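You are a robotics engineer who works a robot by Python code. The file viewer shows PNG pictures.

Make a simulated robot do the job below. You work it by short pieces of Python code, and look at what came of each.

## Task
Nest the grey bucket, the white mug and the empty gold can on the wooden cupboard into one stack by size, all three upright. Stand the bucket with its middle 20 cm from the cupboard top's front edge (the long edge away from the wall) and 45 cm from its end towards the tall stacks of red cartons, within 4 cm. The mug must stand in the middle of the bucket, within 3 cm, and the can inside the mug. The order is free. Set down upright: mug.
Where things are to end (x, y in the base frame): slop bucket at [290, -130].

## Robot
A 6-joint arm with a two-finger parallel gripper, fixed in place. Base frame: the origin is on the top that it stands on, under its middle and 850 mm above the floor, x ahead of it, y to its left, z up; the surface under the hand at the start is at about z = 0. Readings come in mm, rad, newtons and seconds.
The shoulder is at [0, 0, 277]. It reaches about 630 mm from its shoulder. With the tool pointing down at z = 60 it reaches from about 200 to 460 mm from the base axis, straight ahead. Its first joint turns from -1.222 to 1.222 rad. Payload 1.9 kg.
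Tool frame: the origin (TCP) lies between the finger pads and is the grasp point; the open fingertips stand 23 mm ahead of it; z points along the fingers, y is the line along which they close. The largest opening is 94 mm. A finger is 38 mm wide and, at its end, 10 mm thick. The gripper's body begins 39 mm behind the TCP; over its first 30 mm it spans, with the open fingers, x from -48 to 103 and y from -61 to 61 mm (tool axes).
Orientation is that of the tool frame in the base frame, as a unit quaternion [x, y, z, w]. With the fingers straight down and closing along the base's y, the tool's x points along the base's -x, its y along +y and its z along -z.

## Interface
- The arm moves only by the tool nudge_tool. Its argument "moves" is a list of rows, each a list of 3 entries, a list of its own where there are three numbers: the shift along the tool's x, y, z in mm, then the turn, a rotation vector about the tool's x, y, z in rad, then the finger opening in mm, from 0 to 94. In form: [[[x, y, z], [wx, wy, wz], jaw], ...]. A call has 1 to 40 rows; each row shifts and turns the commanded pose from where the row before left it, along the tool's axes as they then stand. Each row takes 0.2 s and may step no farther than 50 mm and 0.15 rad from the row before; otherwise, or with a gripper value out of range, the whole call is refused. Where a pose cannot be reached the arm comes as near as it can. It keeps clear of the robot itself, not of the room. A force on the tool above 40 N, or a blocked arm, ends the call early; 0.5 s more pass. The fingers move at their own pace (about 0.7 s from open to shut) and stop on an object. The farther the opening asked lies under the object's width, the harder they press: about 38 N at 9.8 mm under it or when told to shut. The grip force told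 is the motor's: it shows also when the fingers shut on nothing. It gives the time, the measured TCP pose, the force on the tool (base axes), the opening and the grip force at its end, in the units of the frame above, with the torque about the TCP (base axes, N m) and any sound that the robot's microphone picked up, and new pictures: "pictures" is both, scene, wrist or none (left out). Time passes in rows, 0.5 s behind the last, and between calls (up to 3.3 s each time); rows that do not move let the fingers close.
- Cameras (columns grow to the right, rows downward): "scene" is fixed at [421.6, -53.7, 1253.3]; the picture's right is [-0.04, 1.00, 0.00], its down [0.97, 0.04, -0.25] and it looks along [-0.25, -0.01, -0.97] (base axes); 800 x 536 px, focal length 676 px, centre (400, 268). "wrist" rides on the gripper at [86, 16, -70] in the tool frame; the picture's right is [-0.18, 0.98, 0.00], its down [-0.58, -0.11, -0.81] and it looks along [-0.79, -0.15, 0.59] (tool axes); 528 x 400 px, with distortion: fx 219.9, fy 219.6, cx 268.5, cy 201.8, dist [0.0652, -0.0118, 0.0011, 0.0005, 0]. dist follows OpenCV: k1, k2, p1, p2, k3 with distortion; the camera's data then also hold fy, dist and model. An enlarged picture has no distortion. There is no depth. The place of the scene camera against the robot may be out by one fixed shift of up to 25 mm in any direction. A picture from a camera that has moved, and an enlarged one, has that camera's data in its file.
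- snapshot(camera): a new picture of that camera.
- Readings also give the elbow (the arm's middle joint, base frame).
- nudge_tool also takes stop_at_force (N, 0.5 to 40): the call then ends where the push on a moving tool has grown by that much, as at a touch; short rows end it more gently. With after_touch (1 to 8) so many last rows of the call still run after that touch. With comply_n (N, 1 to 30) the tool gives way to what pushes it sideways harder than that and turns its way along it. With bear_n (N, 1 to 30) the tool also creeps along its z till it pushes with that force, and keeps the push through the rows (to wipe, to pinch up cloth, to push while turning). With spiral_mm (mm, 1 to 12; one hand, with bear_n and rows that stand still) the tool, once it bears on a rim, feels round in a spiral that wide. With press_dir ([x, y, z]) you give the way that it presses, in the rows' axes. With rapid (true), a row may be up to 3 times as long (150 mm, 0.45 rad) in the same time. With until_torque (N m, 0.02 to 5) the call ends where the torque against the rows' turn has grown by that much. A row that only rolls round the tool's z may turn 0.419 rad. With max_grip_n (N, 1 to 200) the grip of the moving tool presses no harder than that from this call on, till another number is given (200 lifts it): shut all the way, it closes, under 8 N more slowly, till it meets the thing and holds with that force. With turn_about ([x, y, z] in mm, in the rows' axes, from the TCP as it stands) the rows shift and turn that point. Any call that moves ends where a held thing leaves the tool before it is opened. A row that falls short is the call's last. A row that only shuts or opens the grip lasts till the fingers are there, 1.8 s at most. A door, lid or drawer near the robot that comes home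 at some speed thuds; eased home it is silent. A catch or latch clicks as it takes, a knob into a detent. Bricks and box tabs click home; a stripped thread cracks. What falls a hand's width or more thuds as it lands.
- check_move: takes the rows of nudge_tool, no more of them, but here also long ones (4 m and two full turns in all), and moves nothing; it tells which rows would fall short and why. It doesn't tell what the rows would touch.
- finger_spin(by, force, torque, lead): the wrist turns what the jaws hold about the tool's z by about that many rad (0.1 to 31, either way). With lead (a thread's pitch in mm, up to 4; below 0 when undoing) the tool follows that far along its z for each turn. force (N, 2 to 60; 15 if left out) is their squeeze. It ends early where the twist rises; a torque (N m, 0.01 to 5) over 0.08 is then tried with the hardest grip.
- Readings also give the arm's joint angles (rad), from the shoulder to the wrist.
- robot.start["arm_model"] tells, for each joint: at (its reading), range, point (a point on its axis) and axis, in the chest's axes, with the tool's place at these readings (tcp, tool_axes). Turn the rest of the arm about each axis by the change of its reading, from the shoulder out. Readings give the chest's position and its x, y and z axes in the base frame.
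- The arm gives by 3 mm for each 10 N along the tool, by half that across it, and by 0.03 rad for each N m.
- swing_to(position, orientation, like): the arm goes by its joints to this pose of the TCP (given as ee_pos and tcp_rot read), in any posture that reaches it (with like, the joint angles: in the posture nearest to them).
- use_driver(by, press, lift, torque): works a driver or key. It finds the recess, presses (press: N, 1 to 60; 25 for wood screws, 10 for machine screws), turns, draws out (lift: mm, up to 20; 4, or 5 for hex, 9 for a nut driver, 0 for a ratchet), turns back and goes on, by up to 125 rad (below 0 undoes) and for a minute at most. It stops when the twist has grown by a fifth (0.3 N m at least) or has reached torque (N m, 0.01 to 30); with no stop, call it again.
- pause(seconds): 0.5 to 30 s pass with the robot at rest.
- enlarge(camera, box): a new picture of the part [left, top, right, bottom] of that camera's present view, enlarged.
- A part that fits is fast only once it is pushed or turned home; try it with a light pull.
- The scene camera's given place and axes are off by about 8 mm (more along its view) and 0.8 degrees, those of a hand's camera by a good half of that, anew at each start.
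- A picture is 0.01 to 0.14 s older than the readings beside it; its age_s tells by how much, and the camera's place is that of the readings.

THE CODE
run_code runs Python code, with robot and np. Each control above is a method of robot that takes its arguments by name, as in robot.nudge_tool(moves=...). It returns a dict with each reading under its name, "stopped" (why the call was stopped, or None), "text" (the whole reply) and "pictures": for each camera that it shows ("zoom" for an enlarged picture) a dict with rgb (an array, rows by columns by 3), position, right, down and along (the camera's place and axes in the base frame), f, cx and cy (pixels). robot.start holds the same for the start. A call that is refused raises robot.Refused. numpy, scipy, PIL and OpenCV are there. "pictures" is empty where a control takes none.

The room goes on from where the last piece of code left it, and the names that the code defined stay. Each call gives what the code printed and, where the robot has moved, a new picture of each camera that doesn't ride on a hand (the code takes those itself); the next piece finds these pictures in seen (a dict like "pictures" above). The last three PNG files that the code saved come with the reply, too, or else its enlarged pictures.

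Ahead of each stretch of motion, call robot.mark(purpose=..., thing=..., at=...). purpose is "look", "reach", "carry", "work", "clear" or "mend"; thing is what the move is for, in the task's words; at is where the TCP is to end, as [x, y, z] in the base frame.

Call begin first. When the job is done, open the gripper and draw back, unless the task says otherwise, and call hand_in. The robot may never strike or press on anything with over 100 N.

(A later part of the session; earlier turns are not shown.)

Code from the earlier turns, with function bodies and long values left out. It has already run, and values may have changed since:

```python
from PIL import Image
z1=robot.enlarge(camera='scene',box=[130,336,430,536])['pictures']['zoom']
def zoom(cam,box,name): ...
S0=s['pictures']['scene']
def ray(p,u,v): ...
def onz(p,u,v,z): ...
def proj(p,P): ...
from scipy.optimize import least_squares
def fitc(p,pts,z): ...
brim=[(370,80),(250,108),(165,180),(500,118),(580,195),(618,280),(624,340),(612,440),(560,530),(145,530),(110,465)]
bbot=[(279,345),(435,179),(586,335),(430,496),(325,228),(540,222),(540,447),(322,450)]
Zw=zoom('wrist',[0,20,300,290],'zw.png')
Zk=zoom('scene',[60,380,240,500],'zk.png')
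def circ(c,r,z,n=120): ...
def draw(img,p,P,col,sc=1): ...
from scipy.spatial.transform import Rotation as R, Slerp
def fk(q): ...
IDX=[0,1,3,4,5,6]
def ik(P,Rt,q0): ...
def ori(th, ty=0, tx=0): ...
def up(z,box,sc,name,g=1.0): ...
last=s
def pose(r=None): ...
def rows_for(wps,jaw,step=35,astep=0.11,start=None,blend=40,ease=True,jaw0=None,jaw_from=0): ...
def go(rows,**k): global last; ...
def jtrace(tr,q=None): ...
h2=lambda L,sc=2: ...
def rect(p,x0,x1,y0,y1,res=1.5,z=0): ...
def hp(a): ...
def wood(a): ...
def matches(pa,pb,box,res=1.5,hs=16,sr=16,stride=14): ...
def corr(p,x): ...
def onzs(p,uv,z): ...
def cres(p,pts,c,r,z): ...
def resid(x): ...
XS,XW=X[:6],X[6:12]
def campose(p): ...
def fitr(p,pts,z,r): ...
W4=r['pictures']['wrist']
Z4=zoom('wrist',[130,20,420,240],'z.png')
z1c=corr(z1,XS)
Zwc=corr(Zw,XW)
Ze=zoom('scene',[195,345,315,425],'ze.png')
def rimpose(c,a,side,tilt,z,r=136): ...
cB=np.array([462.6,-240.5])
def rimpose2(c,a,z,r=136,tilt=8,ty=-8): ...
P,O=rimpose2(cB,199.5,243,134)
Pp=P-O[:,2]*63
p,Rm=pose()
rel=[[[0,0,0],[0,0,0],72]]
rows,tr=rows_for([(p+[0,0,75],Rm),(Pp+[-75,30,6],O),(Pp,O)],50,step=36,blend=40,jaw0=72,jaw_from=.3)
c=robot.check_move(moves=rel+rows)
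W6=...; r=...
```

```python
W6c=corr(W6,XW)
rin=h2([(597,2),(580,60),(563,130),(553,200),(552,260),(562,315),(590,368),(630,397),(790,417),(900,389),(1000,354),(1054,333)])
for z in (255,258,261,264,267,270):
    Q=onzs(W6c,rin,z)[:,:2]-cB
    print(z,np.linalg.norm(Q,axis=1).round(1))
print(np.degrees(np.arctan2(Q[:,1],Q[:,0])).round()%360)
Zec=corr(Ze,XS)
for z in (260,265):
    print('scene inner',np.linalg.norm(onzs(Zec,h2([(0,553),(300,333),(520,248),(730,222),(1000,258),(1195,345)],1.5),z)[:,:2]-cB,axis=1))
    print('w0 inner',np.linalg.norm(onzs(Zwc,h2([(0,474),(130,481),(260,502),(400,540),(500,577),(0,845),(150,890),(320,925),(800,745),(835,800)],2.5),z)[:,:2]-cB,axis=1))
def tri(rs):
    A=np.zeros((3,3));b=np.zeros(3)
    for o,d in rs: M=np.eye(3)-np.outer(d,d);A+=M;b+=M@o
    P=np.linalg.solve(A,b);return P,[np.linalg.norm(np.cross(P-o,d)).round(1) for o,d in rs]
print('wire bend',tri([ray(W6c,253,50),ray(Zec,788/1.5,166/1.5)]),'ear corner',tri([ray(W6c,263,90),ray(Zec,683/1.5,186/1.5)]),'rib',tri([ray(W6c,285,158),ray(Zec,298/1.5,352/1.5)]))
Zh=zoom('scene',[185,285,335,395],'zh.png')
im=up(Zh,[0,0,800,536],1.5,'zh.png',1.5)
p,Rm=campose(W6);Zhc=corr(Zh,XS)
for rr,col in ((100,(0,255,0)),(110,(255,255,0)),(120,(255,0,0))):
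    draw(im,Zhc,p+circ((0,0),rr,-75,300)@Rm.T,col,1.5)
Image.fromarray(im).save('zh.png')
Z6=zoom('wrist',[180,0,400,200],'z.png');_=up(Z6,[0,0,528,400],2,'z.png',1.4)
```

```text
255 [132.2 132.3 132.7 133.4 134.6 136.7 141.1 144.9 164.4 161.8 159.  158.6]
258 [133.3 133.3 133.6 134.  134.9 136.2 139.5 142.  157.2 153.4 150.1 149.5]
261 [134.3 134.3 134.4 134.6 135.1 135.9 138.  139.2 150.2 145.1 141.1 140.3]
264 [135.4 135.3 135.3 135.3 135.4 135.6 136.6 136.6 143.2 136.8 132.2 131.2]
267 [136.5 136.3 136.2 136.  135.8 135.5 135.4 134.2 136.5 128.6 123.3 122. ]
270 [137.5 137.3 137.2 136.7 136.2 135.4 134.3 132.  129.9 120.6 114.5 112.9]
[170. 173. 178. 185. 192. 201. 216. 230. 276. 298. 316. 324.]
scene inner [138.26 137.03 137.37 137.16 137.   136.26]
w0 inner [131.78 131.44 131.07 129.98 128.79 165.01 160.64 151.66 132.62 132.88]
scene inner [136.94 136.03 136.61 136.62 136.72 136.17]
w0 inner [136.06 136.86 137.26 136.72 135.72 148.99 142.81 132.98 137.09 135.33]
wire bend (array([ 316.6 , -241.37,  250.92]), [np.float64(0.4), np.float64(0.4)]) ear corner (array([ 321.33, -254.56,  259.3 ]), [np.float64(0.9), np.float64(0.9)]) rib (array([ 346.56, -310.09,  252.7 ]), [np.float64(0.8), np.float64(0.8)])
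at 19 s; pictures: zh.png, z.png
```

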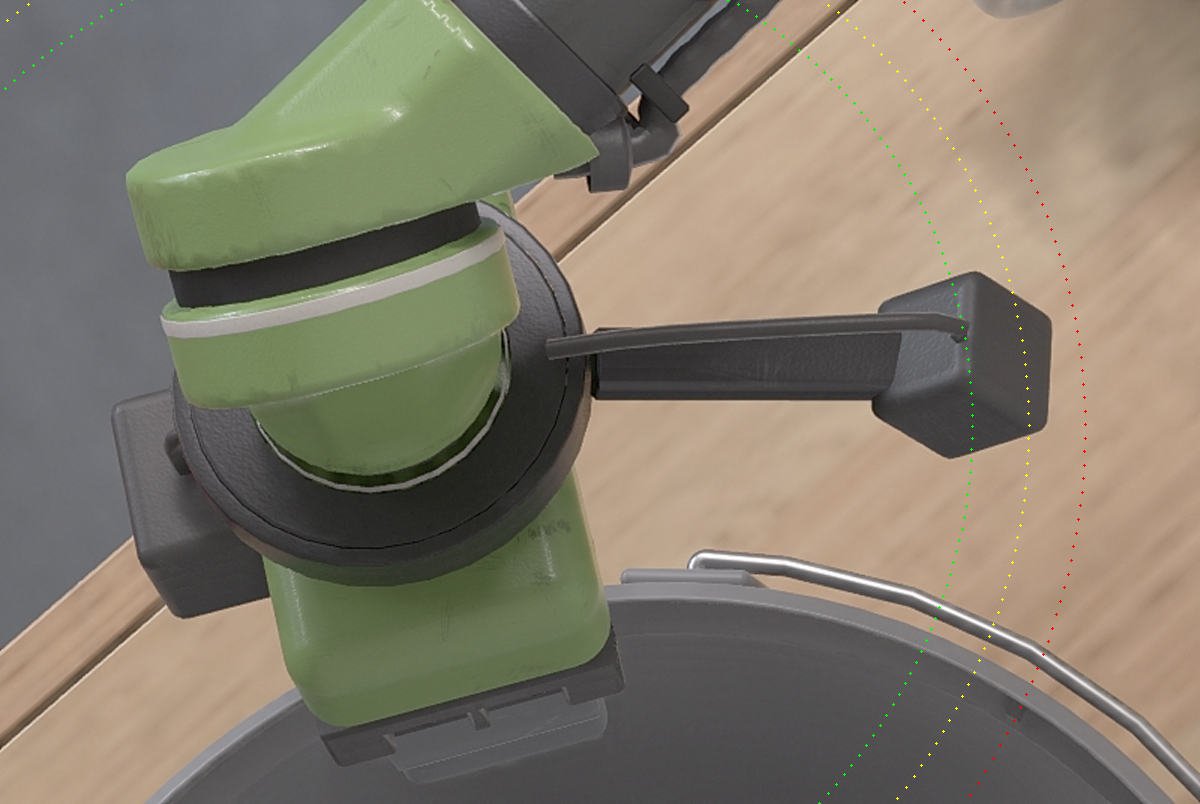

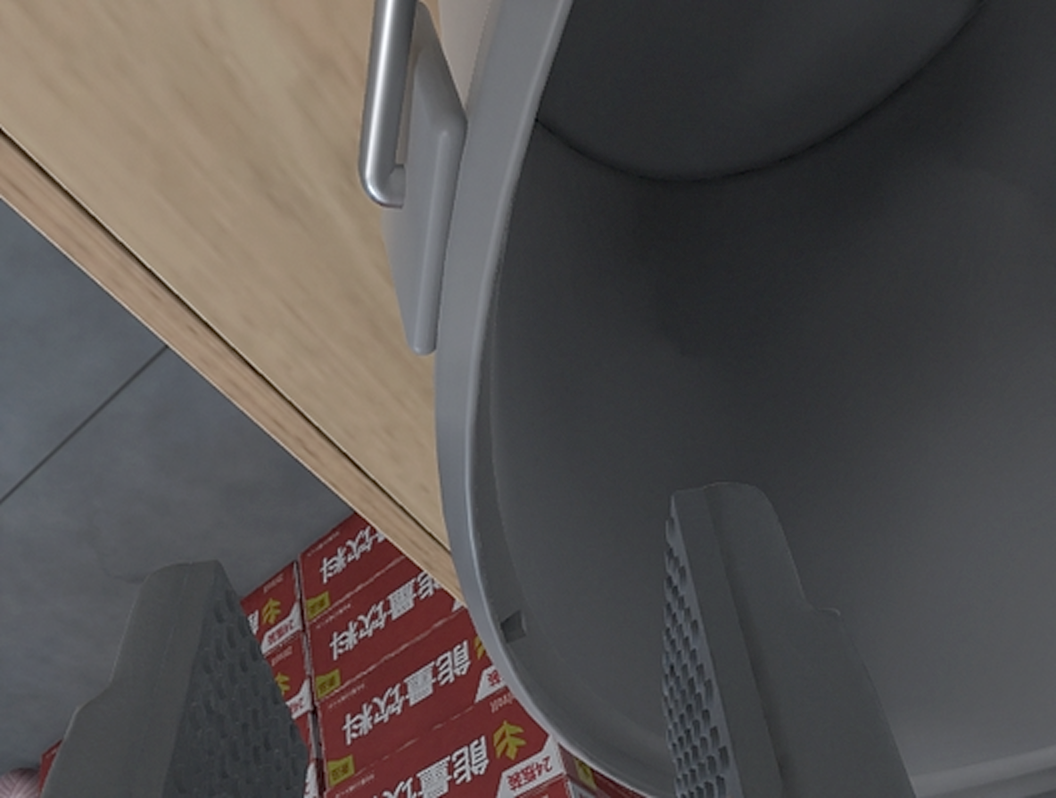

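```python
P,O=rimpose2(cB,199.5,248,133.5,tilt=10.5)
rows,tr=rows_for([(P,O)],36,step=18,start=((pose()[0]+fk(last['joint angles'])[0]+campose(W6)[0])/3,pose()[1]))
rows.append([[0,0,0],[0,0,0],0])
c=robot.check_move(moves=rows);print(c['text'],P)
robot.mark(purpose='reach',thing='grey bucket',at=P.round().tolist())
r=go(rows,max_grip_n=200,pictures='both')
W7=r['pictures']['wrist'];print(campose(W7)[0],fk(last['joint angles'])[0])
_=up(W7,[0,0,528,400],2,'w.png',1.4)
z7=zoom('scene',[130,336,430,536],'z7.png')
im=up(z7,[0,0,800,536],1.5,'z7.png',1.5)
draw(im,corr(z7,XS),circ(cB,139.3,263),(0,255,0),1.5);draw(im,corr(z7,XS),circ((462.6,-241.8),101.3,5),(0,255,0),1.5)
Image.fromarray(im).save('z7.png')
```

```text
every row is in reach [ 336.76 -285.06  248.  ]
time: 21.3
ee_pos: [336.8, -287.5, 247.2]
tcp_rot: [0.578, 0.808, 0.034, 0.109]
wrist_force: [-0.8, -0.4, -0.1]
ft_torque: [0.08, 0.01, -0.1]
opening: 11.7
grasp_force: 37.9
joint angles: [0.74, 0.82, 0.0, 0.991, -0.267, 1.321, 0.098]
 stopped: None
[ 337.69 -286.42  247.04] [ 337.2  -286.84  248.15]
at 21 s; pictures: scene, w.png, z7.png
```

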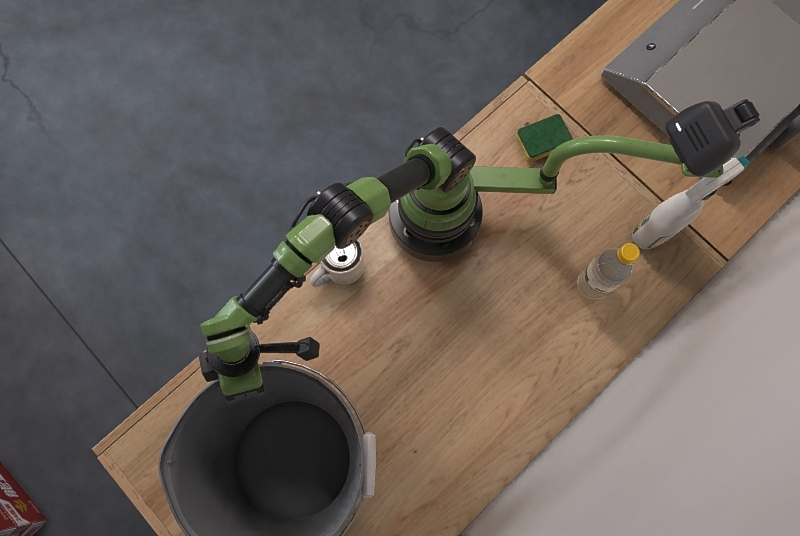

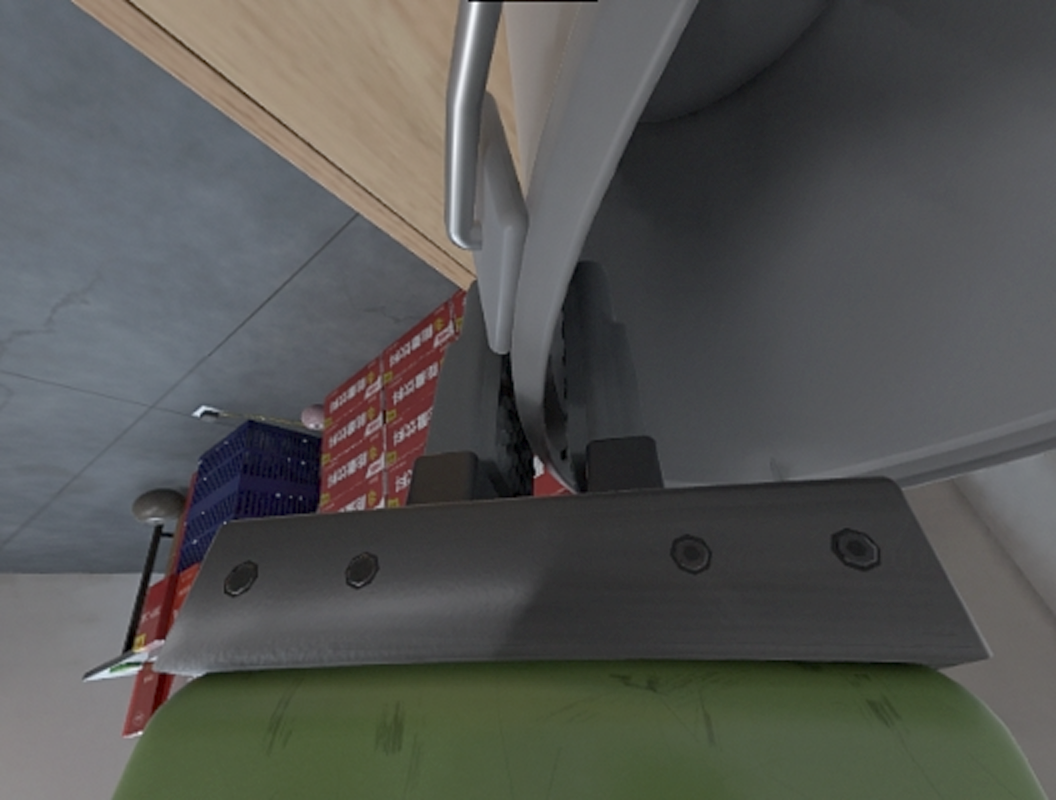

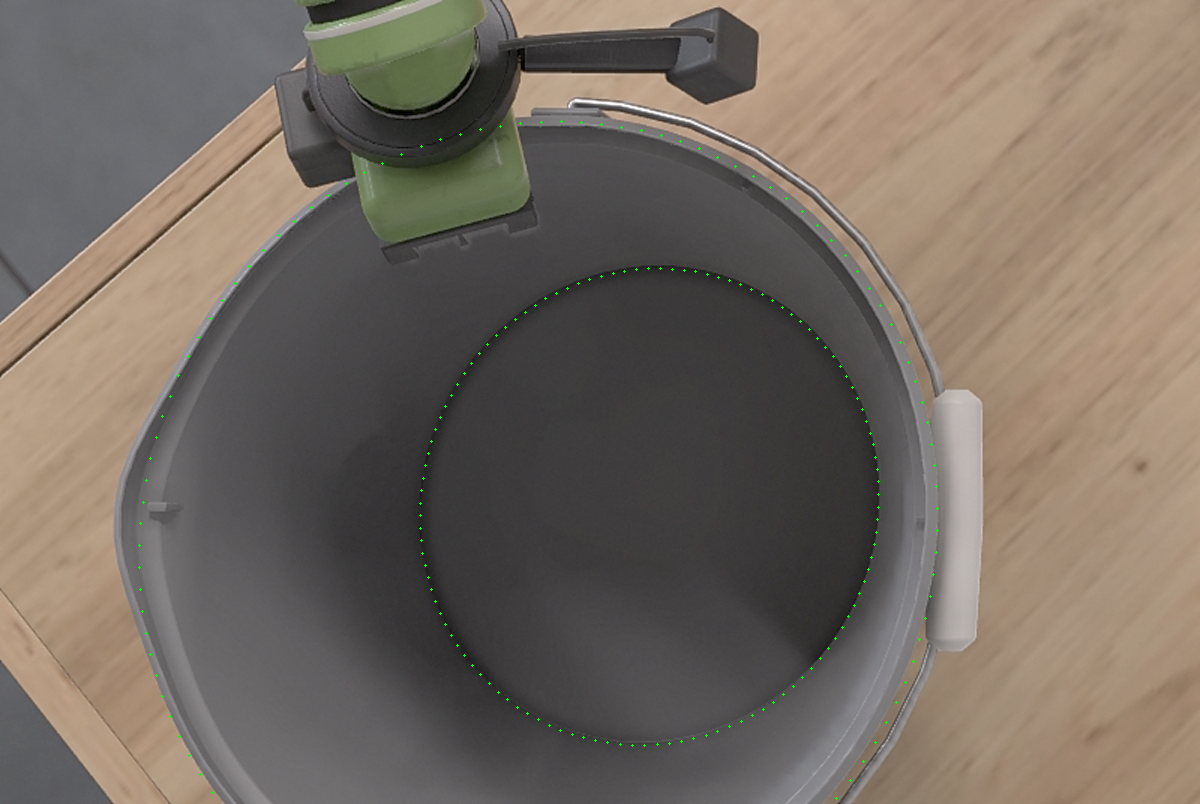

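```python
def est(r=None):
    r=r or last
    L=[pose(r)[0],fk(r['joint angles'])[0]]
    if 'wrist' in r['pictures']: L.append(campose(r['pictures']['wrist'])[0])
    return np.mean(L,0),pose(r)[1]
PG,RG=est()
rows,tr=rows_for([(PG+[-3,3,35],RG)],0,step=12,start=(PG,RG))
robot.mark(purpose='carry',thing='grey bucket',at=[167,-112,248])
r=go(rows,pictures='both')
W8=r['pictures']['wrist']
_=up(W8,[0,0,528,400],2,'w.png',1.4)
z8=zoom('scene',[130,336,430,536],'z7.png')
im=up(z8,[0,0,800,536],1.5,'z7.png',1.5)
d=est()[0]-PG
draw(im,corr(z8,XS),circ(cB,139.3,263)+d,(0,255,0),1.5);draw(im,corr(z8,XS),circ((462.6,-241.8),101.3,5)+d,(0,255,0),1.5)
Image.fromarray(im).save('z7.png')
```

```text
time: 23.6
ee_pos: [336.2, -283.6, 281.5]
tcp_rot: [0.577, 0.808, 0.031, 0.111]
wrist_force: [0.3, 0.7, -5.0]
ft_torque: [-0.24, 0.47, 0.03]
opening: 11.3
grasp_force: 38.1
joint angles: [0.735, 0.794, 0.0, 0.878, -0.342, 1.496, 0.052]
 stopped: None
at 24 s; pictures: scene, w.png, z7.png
```

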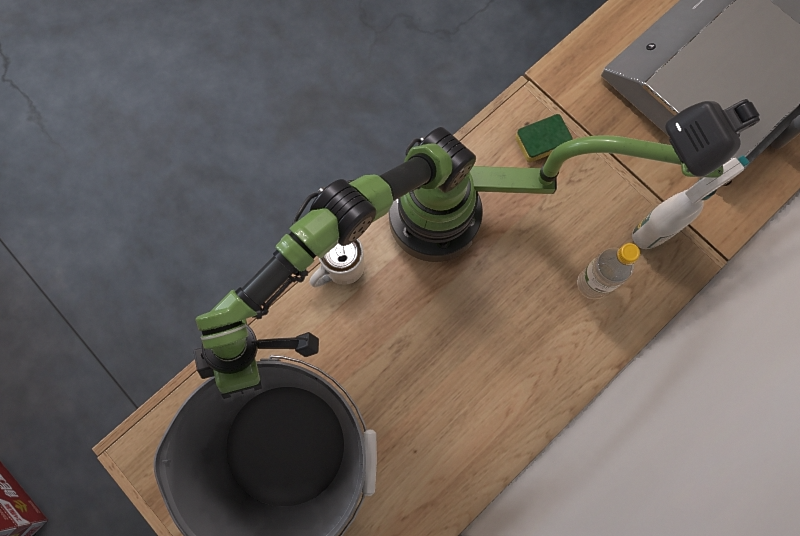

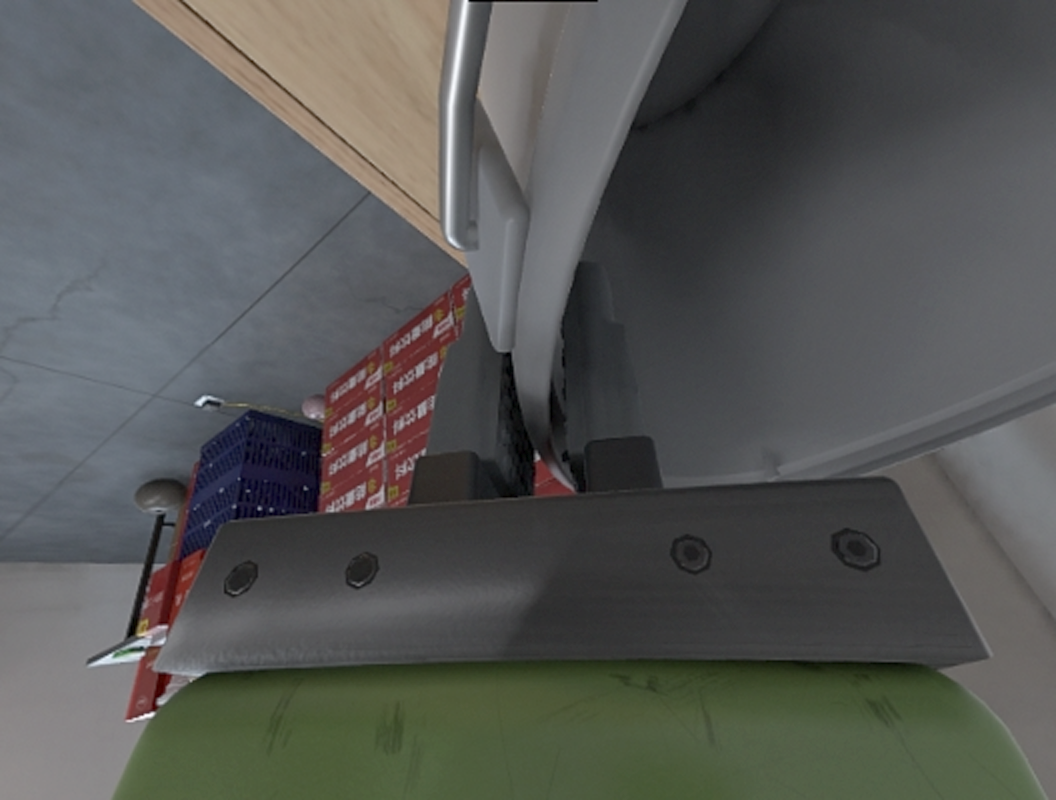

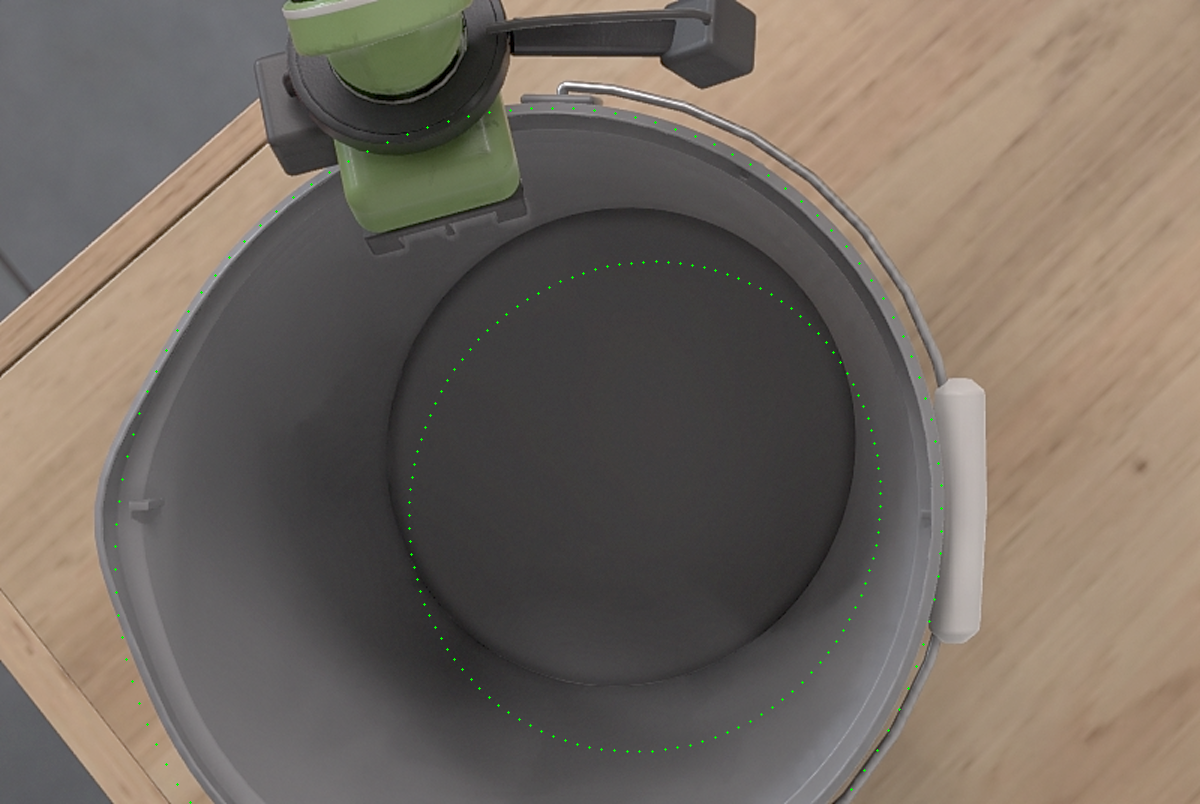

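```python
z8c=corr(z8,XS)
rimp=h2([(600,103),(750,150),(860,250),(925,380),(944,510),(925,650),(845,795),(215,795),(270,212),(320,172),(200,292)],1.5)
botp=h2([(386,445),(625,207),(856,440),(615,686),(452,280),(790,272),(790,612),(452,615)],1.5)
Pn,Rn=est()
def planeres(p,pts,c,n,r):
    out=[]
    for u,v in pts:
        o,d=ray(p,u,v);Q=o+d*((c-o)@n)/(d@n);out.append(np.linalg.norm(Q-c)-r)
    return np.array(out)
def fb(x):
    Rb=R.from_rotvec(x[:3]/100).as_matrix();T=lambda Q:Pn+x[3:]+Rb@(np.array(Q)-PG)
    return np.r_[planeres(z8c,rimp,T([*cB,263]),Rb[:,2],139.3),planeres(z8c,botp,T([462.6,-241.8,5]),Rb[:,2],101.3),x[3:]/1,x[2]]
sb=least_squares(fb,np.zeros(6));print(np.degrees(sb.x[:3]/100),sb.x[3:],np.abs(sb.fun).max())
Rb=R.from_rotvec(sb.x[:3]/100).as_matrix()
print('lowest',(Pn+(circ(cB,103,0)-PG)@Rb.T)[:,2].min())
S0c=corr(S0,XS);Zkc=corr(Zk,XS)
c0=onz(Zkc,166,347,0)[:2];cd=onz(Zkc,142,306,0)[:2];e1=onz(S0c,528,81,0)[:2]
ue=(e1-c0)/np.linalg.norm(e1-c0);ne=np.array([ue[1],-ue[0]])
print('top edge',c0+450*ue+200*ne,'door edge',cd+450*ue+200*ne)
TB=np.array([299.,-126.]);Rz=R.from_euler('z',-10,degrees=True).as_matrix()
Pe=np.r_[TB,0]+Rz@(PG-np.r_[cB,0]);Re=Rz@Rb.T@Rn
rows,tr=rows_for([(Pn+[-40,50,0],Slerp([0,1],R.from_matrix([Rn,Re]))(.4).as_matrix()),(Pe+[8,-3,32],Re),(Pe+[0,0,12],Re)],0,step=22,start=(Pn,Rn),blend=20)
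r2,tr2=rows_for([(Pe,Re),(Pe-Re[:,2]*60,Re)],40,start=tr[-1],blend=1)
print(Pe,robot.check_move(moves=rows+r2)['text']);jtrace(tr+tr2)
for p_,r_ in tr[::2]:
    Rr=r_@Rn.T@Rb;C=p_+(circ(cB,115,90)-PG)@Rr.T;Lo=p_+(circ(cB,103,0)-PG)@Rr.T
    print('gap to handle',np.linalg.norm(C[:,:2]-[162,-217],axis=1).min().round(),'low',Lo[:,2].min().round())
```

```text
[-3.13  4.78  0.48] [-2.85 -0.39  0.9 ] 2.851705735429493
lowest 11.744800755932147
top edge [ 294.45 -129.03] door edge [ 279.02 -140.96]
[ 167.48 -149.95  247.46] every row is in reach
[ 332. -279.  281.] [ 0.73  0.75  0.    0.96 -0.32  1.44  0.08] 0.0
[ 323. -267.  281.] [ 0.73  0.67  0.    1.12 -0.27  1.34  0.13] 0.0
[ 309. -250.  281.] [ 0.72  0.57  0.    1.31 -0.22  1.22  0.19] 0.0
[ 295. -234.  281.] [ 0.72  0.48  0.    1.47 -0.18  1.12  0.23] 0.0
[ 277. -221.  281.] [ 0.72  0.39  0.    1.62 -0.14  1.05  0.26] 0.0
[ 259. -209.  281.] [ 0.74  0.31  0.    1.75 -0.11  0.98  0.26] 0.0
[ 241. -197.  280.] [ 0.75  0.23  0.    1.87 -0.07  0.93  0.27] 0.0
[ 223. -185.  280.] [ 0.77  0.15  0.    1.98 -0.04  0.89  0.26] 0.0
[ 205. -173.  280.] [ 0.79  0.07  0.    2.09 -0.01  0.86  0.25] 0.0
[ 187. -161.  279.] [ 0.81 -0.    0.    2.19  0.01  0.83  0.23] 0.0
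[ 174. -153.  273.] [ 0.84 -0.04  0.    2.27  0.05  0.79  0.21] 0.0
[ 169. -151.  263.] [ 0.85 -0.04  0.    2.32  0.09  0.73  0.19] 0.0
[ 167. -150.  259.] [ 0.85 -0.04  0.    2.34  0.11  0.71  0.18] 0.0
[ 167. -150.  252.] [ 0.85 -0.02  0.    2.36  0.14  0.66  0.17] 0.0
[ 163. -149.  262.] [ 0.87 -0.06  0.    2.34  0.1   0.72  0.16] 0.0
[ 156. -147.  285.] [ 0.89 -0.13  0.    2.29  0.02  0.88  0.15] 0.0
[ 152. -146.  299.] [ 0.91 -0.17  0.    2.25 -0.02  0.98  0.13] 0.0
[ 150. -145.  305.] [ 0.91 -0.19  0.    2.23 -0.04  1.01  0.12] 0.0
gap to handle 169.0 low 13.0
gap to handle 150.0 low 17.0
gap to handle 124.0 low 22.0
gap to handle 95.0 low 26.0
gap to handle 71.0 low 29.0
gap to handle 54.0 low 25.0
gap to handle 49.0 low 12.0
at 24 s; pictures: scene
```

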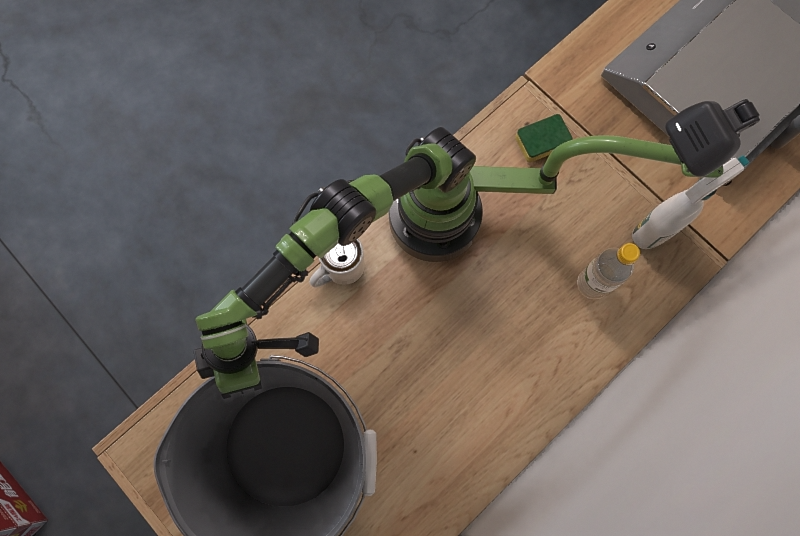

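```python
robot.mark(purpose='carry',thing='grey bucket',at=Pe.round().tolist())
r=go(rows,pictures='both')
W9=r['pictures']['wrist']
z9=zoom('scene',[190,245,520,466],'z7.png')
im=up(z9,[0,0,800,536],1.5,'z7.png',1.5)
d=est()[0]-Pe;print(d)
draw(im,corr(z9,XS),circ(TB,139.3,263)+d,(0,255,0),1.5);draw(im,corr(z9,XS),circ(TB+[0,-1],101.3,5)+d,(0,255,0),1.5)
Image.fromarray(im).save('z7.png')
```

```text
time: 27.4
ee_pos: [167.9, -152.8, 260.7]
tcp_rot: [0.649, 0.746, 0.068, 0.133]
wrist_force: [0.0, 0.2, -3.6]
ft_torque: [-0.2, 0.57, 0.02]
opening: 11.3
grasp_force: 38.5
joint angles: [0.859, -0.037, 0.0, 2.328, 0.108, 0.724, 0.164]
 stopped: None
[ 0.32 -1.32 12.96]
at 27 s; pictures: scene, z7.png
```

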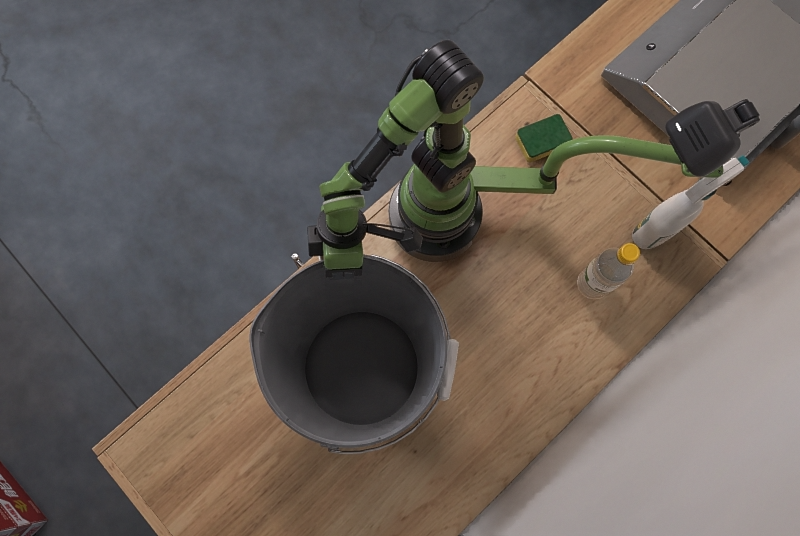

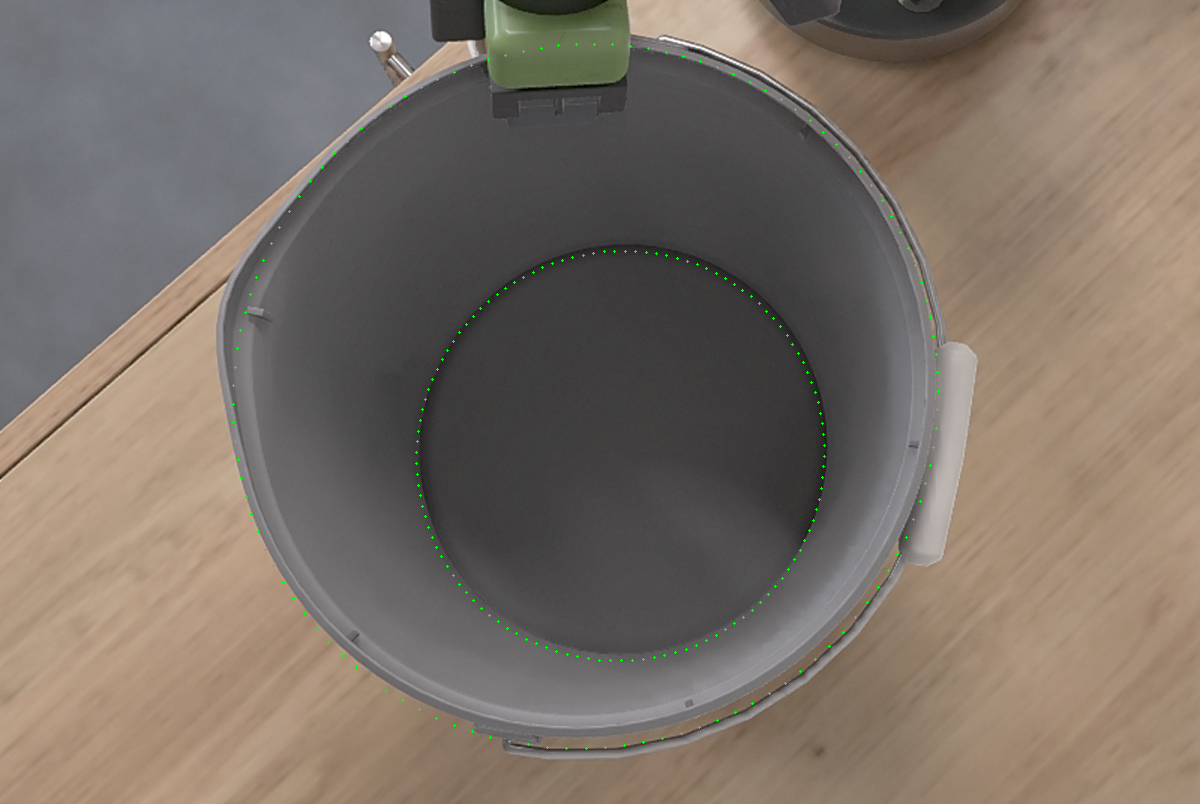

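```python
p,Rm=est()
rows,tr=rows_for([(p+[4,2,-7],Rm),(p+[4,2,-14],Rm)],0,step=5,start=(p,Rm),blend=3)
r=go(rows+[[[0,0,0],[0,0,0],0]]*2,stop_at_force=7,pictures='both')
z9=zoom('scene',[190,245,520,466],'z7.png')
im=up(z9,[0,0,800,536],1.5,'z7.png',1.5)
draw(im,corr(z9,XS),circ(TB,139.3,263),(0,255,0),1.5);draw(im,corr(z9,XS),circ(TB,101.3,5),(0,255,0),1.5)
Image.fromarray(im).save('z7.png');print(est()[0])
```

```text
time: 29.1
ee_pos: [168.5, -146.9, 248.4]
tcp_rot: [0.649, 0.746, 0.068, 0.134]
wrist_force: [-0.2, 0.5, -4.2]
mean force: [0.09, 0.11, -3.54]
ft_torque: [-0.18, 0.44, 0.02]
opening: 11.3
grasp_force: 37.3
joint angles: [0.838, -0.003, 0.0, 2.368, 0.161, 0.635, 0.171]
 stopped: None
[ 169.27 -147.36  247.63]
at 29 s; pictures: scene, z7.png
```

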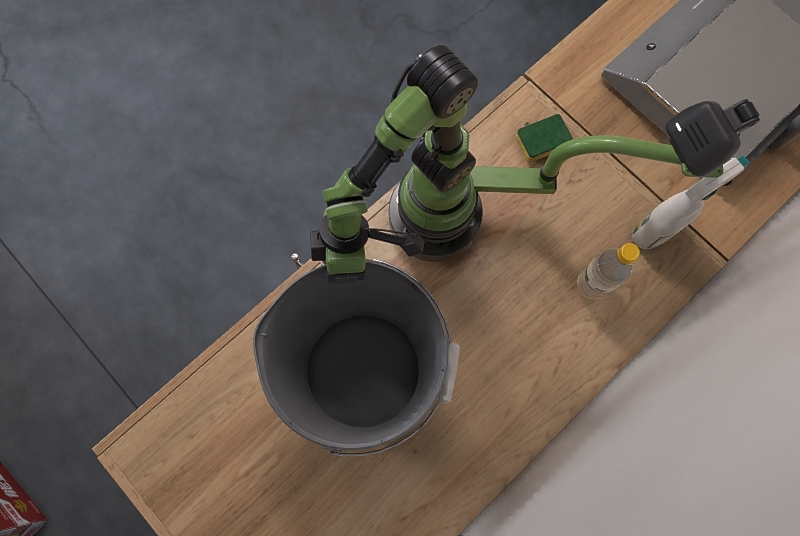

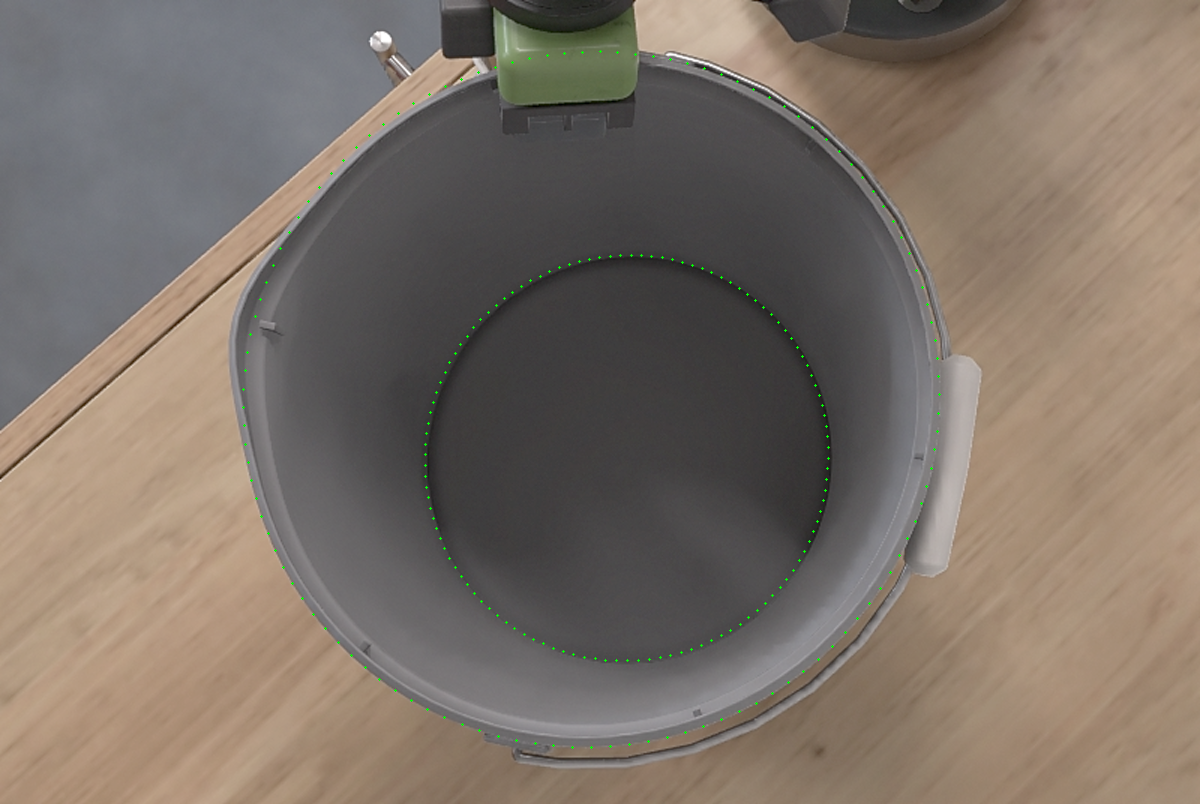

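```python
p,Rm=est()
rows,tr=rows_for([(p+[0,0,-2.5],Rm)],0,step=2,start=(p,Rm),blend=1,ease=False)
r=go(rows+[[[0,0,0],[0,0,0],0]]*2,stop_at_force=6,pictures='wrist')
def boxpts(x,y,z,st=6):
    g=np.meshgrid(*[np.linspace(a,b,max(2,int(abs(b-a)/st)+1)) for a,b in (x,y,z)]);return np.stack([k.ravel() for k in g],1)
def handpts(j):
    h=j/2
    return dict(fing=np.vstack([boxpts((-19,19),(s_*h,s_*(h+14)),(23,-55),4) for s_ in (1,-1)]),body=boxpts((-28,28),(-50,50),(-39,-105)),block=boxpts((-50,-28),(-17,17),(-45,-105)),
      wrist=np.vstack([circ((0,0),39,z,40) for z in range(-200,-104,6)]),cam=np.vstack([boxpts((82,111),(2,34),(-55,-92)),boxpts((30,90),(0,20),(-75,-115))]))
def bdist(Q,c):
    d=Q[:,:2]-c;rho=np.linalg.norm(d,axis=1);a=np.degrees(np.arctan2(d[:,1],d[:,0]))%360;V=np.stack([rho,Q[:,2]],1)
    def seg(A,B):
        A=np.array(A,float);B=np.array(B,float);t=np.clip((V-A)@(B-A)/((B-A)@(B-A)),0,1);return np.linalg.norm(V-A-t[:,None]*(B-A),axis=1)
    D=np.minimum(seg((102,0),(132,250))-1,seg((137,256),(137,263))-3)
    D=np.where((a<178)|(a>345),np.minimum(D,seg((147,225),(147,255))-3),D)
    D=np.where((a>238)&(a<288),np.minimum(D,seg((137,260),(147,260))-4),D)
    return D.min()
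def clear(tr,jaws,c,extra=None):
    q=last['joint angles']
    for (p,r),j in zip(tr,jaws):
        q,e=ik(p,r,q);pts=fk(q)[2]
        H=handpts(j)
        if extra is not None: H['mug']=extra
        o={k:int(bdist(p+v@r.T,c)) for k,v in H.items()}
        o['fore']=int(bdist(np.linspace(pts[4],pts[5],20),c)-38);o['upper']=int(bdist(np.linspace(pts[1],pts[3],20),c)-45)
        print(p.round(),q[IDX],round(e,1),o)
cT=np.array([300.,-125.])
MUG=np.array([102.7,-169.])
p,Rm=est();Om=ori(180,2)
Omid=Slerp([0,1],R.from_matrix([Rm,Om]))
wps=[(p-Rm[:,2]*62,Rm),((103,-172,305),Omid(.55).as_matrix()),((96,-174,245),Om),((96,-174,175),Om),((102,-169.5,140),Om)]
rows,tr=rows_for(wps,94,step=36,astep=.13,start=(p,Rm),blend=18,jaw0=36,jaw_from=.72)
r2,tr2=rows_for([((*MUG,80),Om)],94,start=tr[-1],step=15)
print(len(rows),robot.check_move(moves=rows+r2)['text'])
clear(tr+tr2,[k[2] for k in rows+r2],cT)
```

```text
time: 30.1
ee_pos: [170.4, -149.7, 247.9]
tcp_rot: [0.648, 0.746, 0.069, 0.138]
wrist_force: [-1.2, 1.3, 1.8]
mean force: [-0.4, 1.07, 1.55]
ft_torque: [-0.23, 0.23, 0.04]
opening: 11.3
grasp_force: 37.7
joint angles: [0.846, -0.002, 0.0, 2.374, 0.182, 0.625, 0.15]
 stopped: None
19 would fall short: row 24, 25 (row 24: the arm can't take that pose from this posture; short by 9.0 mm and 0.0 rad; another posture of the arm reaches the last pose)
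[ 167. -148.  256.] [ 0.86 -0.04  2.36  0.14  0.68  0.15] 0.0 {'fing': 12, 'body': 26, 'block': 38, 'wrist': 96, 'cam': 42, 'fore': 118, 'upper': 131}
[ 160. -146.  279.] [ 0.88 -0.11  2.31  0.06  0.83  0.15] 0.0 {'fing': 12, 'body': 49, 'block': 61, 'wrist': 120, 'cam': 65, 'fore': 141, 'upper': 131}
[ 151. -145.  304.] [ 0.92 -0.18  2.23 -0.02  1.02  0.07] 0.0 {'fing': 20, 'body': 76, 'block': 88, 'wrist': 147, 'cam': 93, 'fore': 168, 'upper': 131}
[ 143. -149.  306.] [ 0.97 -0.17  2.21 -0.04  1.08 -0.11] 0.0 {'fing': 20, 'body': 81, 'block': 91, 'wrist': 152, 'cam': 98, 'fore': 173, 'upper': 131}
[ 135. -154.  306.] [ 1.01 -0.16  2.19 -0.07  1.13 -0.28] 0.0 {'fing': 21, 'body': 83, 'block': 92, 'wrist': 154, 'cam': 104, 'fore': 175, 'upper': 131}
[ 128. -158.  306.] [ 1.05 -0.14  2.17 -0.1   1.18 -0.44] 0.0 {'fing': 23, 'body': 85, 'block': 93, 'wrist': 156, 'cam': 111, 'fore': 177, 'upper': 131}
[ 120. -162.  305.] [ 1.08 -0.12  2.15 -0.13  1.22 -0.6 ] 0.0 {'fing': 24, 'body': 86, 'block': 93, 'wrist': 157, 'cam': 120, 'fore': 179, 'upper': 131}
[ 113. -167.  305.] [ 1.11 -0.11  2.13 -0.17  1.26 -0.75] 0.0 {'fing': 26, 'body': 86, 'block': 94, 'wrist': 157, 'cam': 129, 'fore': 181, 'upper': 131}
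[ 105. -171.  305.] [ 1.13 -0.09  2.11 -0.21  1.29 -0.88] 0.0 {'fing': 30, 'body': 86, 'block': 93, 'wrist': 157, 'cam': 136, 'fore': 183, 'upper': 131}
[ 102. -172.  297.] [ 1.13 -0.07  2.13 -0.23  1.26 -0.98] 0.0 {'fing': 29, 'body': 77, 'block': 84, 'wrist': 149, 'cam': 133, 'fore': 175, 'upper': 131}
[ 101. -173.  285.] [ 1.11 -0.04  2.16 -0.24  1.2  -1.06] 0.0 {'fing': 29, 'body': 65, 'block': 71, 'wrist': 137, 'cam': 127, 'fore': 164, 'upper': 131}
[  99. -173.  274.] [ 1.09 -0.02  2.19 -0.25  1.14 -1.13] 0.0 {'fing': 33, 'body': 54, 'block': 58, 'wrist': 124, 'cam': 121, 'fore': 152, 'upper': 131}
[  98. -173.  263.] [ 1.07  0.01  2.22 -0.27  1.08 -1.19] 0.0 {'fing': 21, 'body': 46, 'block': 46, 'wrist': 112, 'cam': 116, 'fore': 140, 'upper': 131}
[  97. -174.  251.] [ 1.05  0.04  2.26 -0.29  1.01 -1.24] 0.0 {'fing': 30, 'body': 40, 'block': 34, 'wrist': 99, 'cam': 111, 'fore': 128, 'upper': 131}
[  96. -174.  229.] [ 1.04  0.1   2.32 -0.27  0.87 -1.24] 0.0 {'fing': 34, 'body': 34, 'block': 18, 'wrist': 77, 'cam': 102, 'fore': 108, 'upper': 131}
[  96. -174.  195.] [ 1.04  0.21  2.4  -0.22  0.64 -1.15] 0.0 {'fing': 33, 'body': 33, 'block': 14, 'wrist': 47, 'cam': 93, 'fore': 78, 'upper': 130}
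[  98. -173.  165.] [ 1.03  0.33  2.45 -0.19  0.44 -1.06] 0.0 {'fing': 31, 'body': 30, 'block': 11, 'wrist': 26, 'cam': 90, 'fore': 53, 'upper': 126}
[ 101. -170.  147.] [ 1.01  0.41  2.47 -0.19  0.32 -0.99] 0.0 {'fing': 36, 'body': 27, 'block': 9, 'wrist': 21, 'cam': 86, 'fore': 38, 'upper': 123}
[ 102. -170.  140.] [ 1.    0.45  2.48 -0.19  0.28 -0.95] 0.0 {'fing': 40, 'body': 28, 'block': 13, 'wrist': 19, 'cam': 85, 'fore': 33, 'upper': 122}
[ 102. -169.  136.] [ 1.    0.46  2.48 -0.2   0.25 -0.94] 0.0 {'fing': 42, 'body': 30, 'block': 15, 'wrist': 19, 'cam': 85, 'fore': 31, 'upper': 121}
[ 102. -169.  127.] [ 1.    0.51  2.48 -0.22  0.2  -0.88] 0.0 {'fing': 49, 'body': 35, 'block': 16, 'wrist': 19, 'cam': 86, 'fore': 26, 'upper': 118}
[ 102. -169.  114.] [ 1.    0.57  2.49 -0.31  0.12 -0.75] 0.0 {'fing': 53, 'body': 36, 'block': 17, 'wrist': 18, 'cam': 88, 'fore': 21, 'upper': 114}
[ 102. -169.  101.] [ 1.    0.64  2.49 -0.69  0.05 -0.34] 0.0 {'fing': 54, 'body': 24, 'block': 18, 'wrist': 17, 'cam': 93, 'fore': 18, 'upper': 110}
[ 103. -169.   90.] [ 1.    0.69  2.48 -2.09  0.04  1.08] 0.0 {'fing': 55, 'body': 33, 'block': 20, 'wrist': 17, 'cam': 96, 'fore': 18, 'upper': 105}
[ 103. -169.   83.] [ 1.    0.73  2.48 -2.61  0.06  1.57] 0.0 {'fing': 56, 'body': 39, 'block': 20, 'wrist': 17, 'cam': 97, 'fore': 18, 'upper': 102}
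[ 103. -169.   80.] [ 1.    0.74  2.48 -2.7   0.08  1.66] 0.0 {'fing': 56, 'body': 40, 'block': 21, 'wrist': 16, 'cam': 97, 'fore': 18, 'upper': 101}
at 30 s; pictures: scene
```

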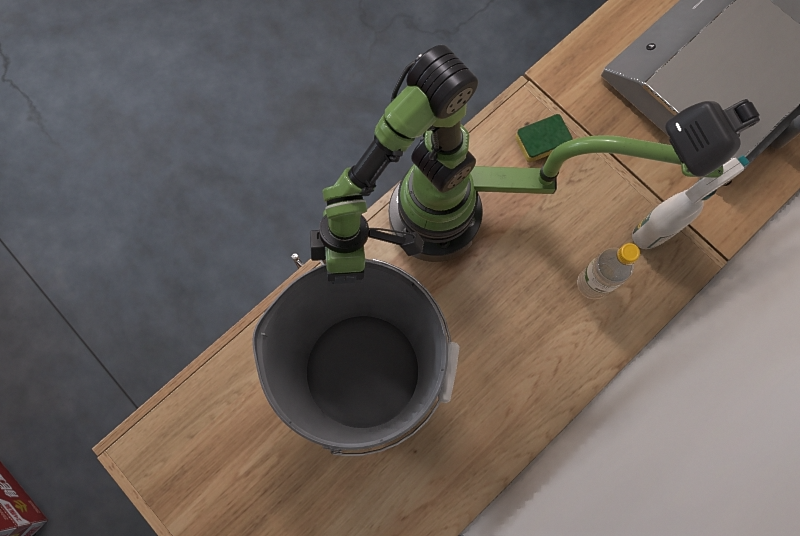

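```python
def handpts(j):
    h=j/2
    return dict(fing=np.vstack([boxpts((-19,19),(s_*h,s_*(h+14)),(23,-55),4) for s_ in (1,-1)]),body=boxpts((-27,27),(-49,49),(-39,-105)),block=boxpts((-50,-28),(-17,17),(-45,-105)),
      wrist=np.vstack([circ((0,0),36 if z>-125 else 34,z,40) for z in range(-200,-104,6)]),cam=np.vstack([boxpts((82,111),(2,34),(-55,-92)),boxpts((30,90),(0,20),(-75,-115))]))
p,Rm=est()
for th in (125,140,155,170,180):
  for ty in (4,6,8):
    for z in (96,):
        Om=ori(th,ty);Pm=np.r_[MUG,z]
        rows,tr=rows_for([(p-Rm[:,2]*62,Rm),((92,-178,290),Om),((92,-178,170),Om),(Pm+[0,0,35],Om),(Pm,Om)],94,step=30,astep=.13,start=(p,Rm),blend=10)
        q=last['joint angles']
        for a,b in tr[::2]+tr[-1:]: q,e=ik(a,b,q)
        o={k:int(bdist(Pm+v@Om.T,cT)) for k,v in handpts(94).items()}
        cr=np.linalg.norm((Pm+handpts(94)['cam']@Om.T)[:,:2],axis=1).min()
        print(th,ty,z,q[IDX],o,int(cr),robot.check_move(moves=rows)['text'][:130])
```

```text
125 4 96 [ 1.02  0.67  2.44 -0.07  0.12 -0.05] {'fing': 16, 'body': 17, 'block': 44, 'wrist': 24, 'cam': 61} 90 every row is in reach
125 6 96 [ 1.02  0.68  2.41 -0.09  0.18 -0.07] {'fing': 15, 'body': 16, 'block': 43, 'wrist': 22, 'cam': 62} 92 every row is in reach
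125 8 96 [ 1.02  0.68  2.38 -0.1   0.25 -0.08] {'fing': 14, 'body': 15, 'block': 43, 'wrist': 20, 'cam': 59} 95 every row is in reach
140 4 96 [ 1.01  0.67  2.44 -0.25  0.11 -0.11] {'fing': 20, 'body': 15, 'block': 30, 'wrist': 21, 'cam': 72} 85 every row is in reach
140 6 96 [ 1.    0.68  2.42 -0.25  0.18 -0.14] {'fing': 18, 'body': 13, 'block': 29, 'wrist': 17, 'cam': 69} 87 every row is in reach
140 8 96 [ 0.99  0.68  2.39 -0.26  0.24 -0.16] {'fing': 17, 'body': 11, 'block': 28, 'wrist': 14, 'cam': 66} 89 every row is in reach
155 4 96 [ 0.99  0.67  2.45 -0.45  0.1  -0.16] {'fing': 29, 'body': 19, 'block': 21, 'wrist': 18, 'cam': 80} 95 every row is in reach
155 6 96 [ 0.98  0.67  2.43 -0.43  0.16 -0.19] {'fing': 28, 'body': 16, 'block': 19, 'wrist': 14, 'cam': 76} 96 every row is in reach
155 8 96 [ 0.97  0.68  2.4  -0.43  0.22 -0.21] {'fing': 26, 'body': 13, 'block': 16, 'wrist': 10, 'cam': 73} 98 every row is in reach
170 4 96 [ 0.98  0.67  2.46 -0.71  0.09 -0.15] {'fing': 43, 'body': 27, 'block': 16, 'wrist': 17, 'cam': 87} 117 every row is in reach
170 6 96 [ 0.96  0.67  2.44 -0.66  0.15 -0.2 ] {'fing': 41, 'body': 24, 'block': 13, 'wrist': 12, 'cam': 83} 117 every row is in reach
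170 8 96 [ 0.94  0.68  2.42 -0.65  0.2  -0.23] {'fing': 40, 'body': 21, 'block': 10, 'wrist': 6, 'cam': 79} 118 every row is in reach
180 4 96 [ 0.98  0.67  2.47 -0.92  0.09 -0.1 ] {'fing': 53, 'body': 35, 'block': 15, 'wrist': 16, 'cam': 91} 135 every row is in reach
180 6 96 [ 0.95  0.67  2.45 -0.85  0.13 -0.17] {'fing': 51, 'body': 32, 'block': 12, 'wrist': 11, 'cam': 87} 135 every row is in reach
180 8 96 [ 0.93  0.68  2.43 -0.82  0.18 -0.2 ] {'fing': 49, 'body': 29, 'block': 9, 'wrist': 5, 'cam': 83} 135 every row is in reach
at 30 s; pictures: scene
```

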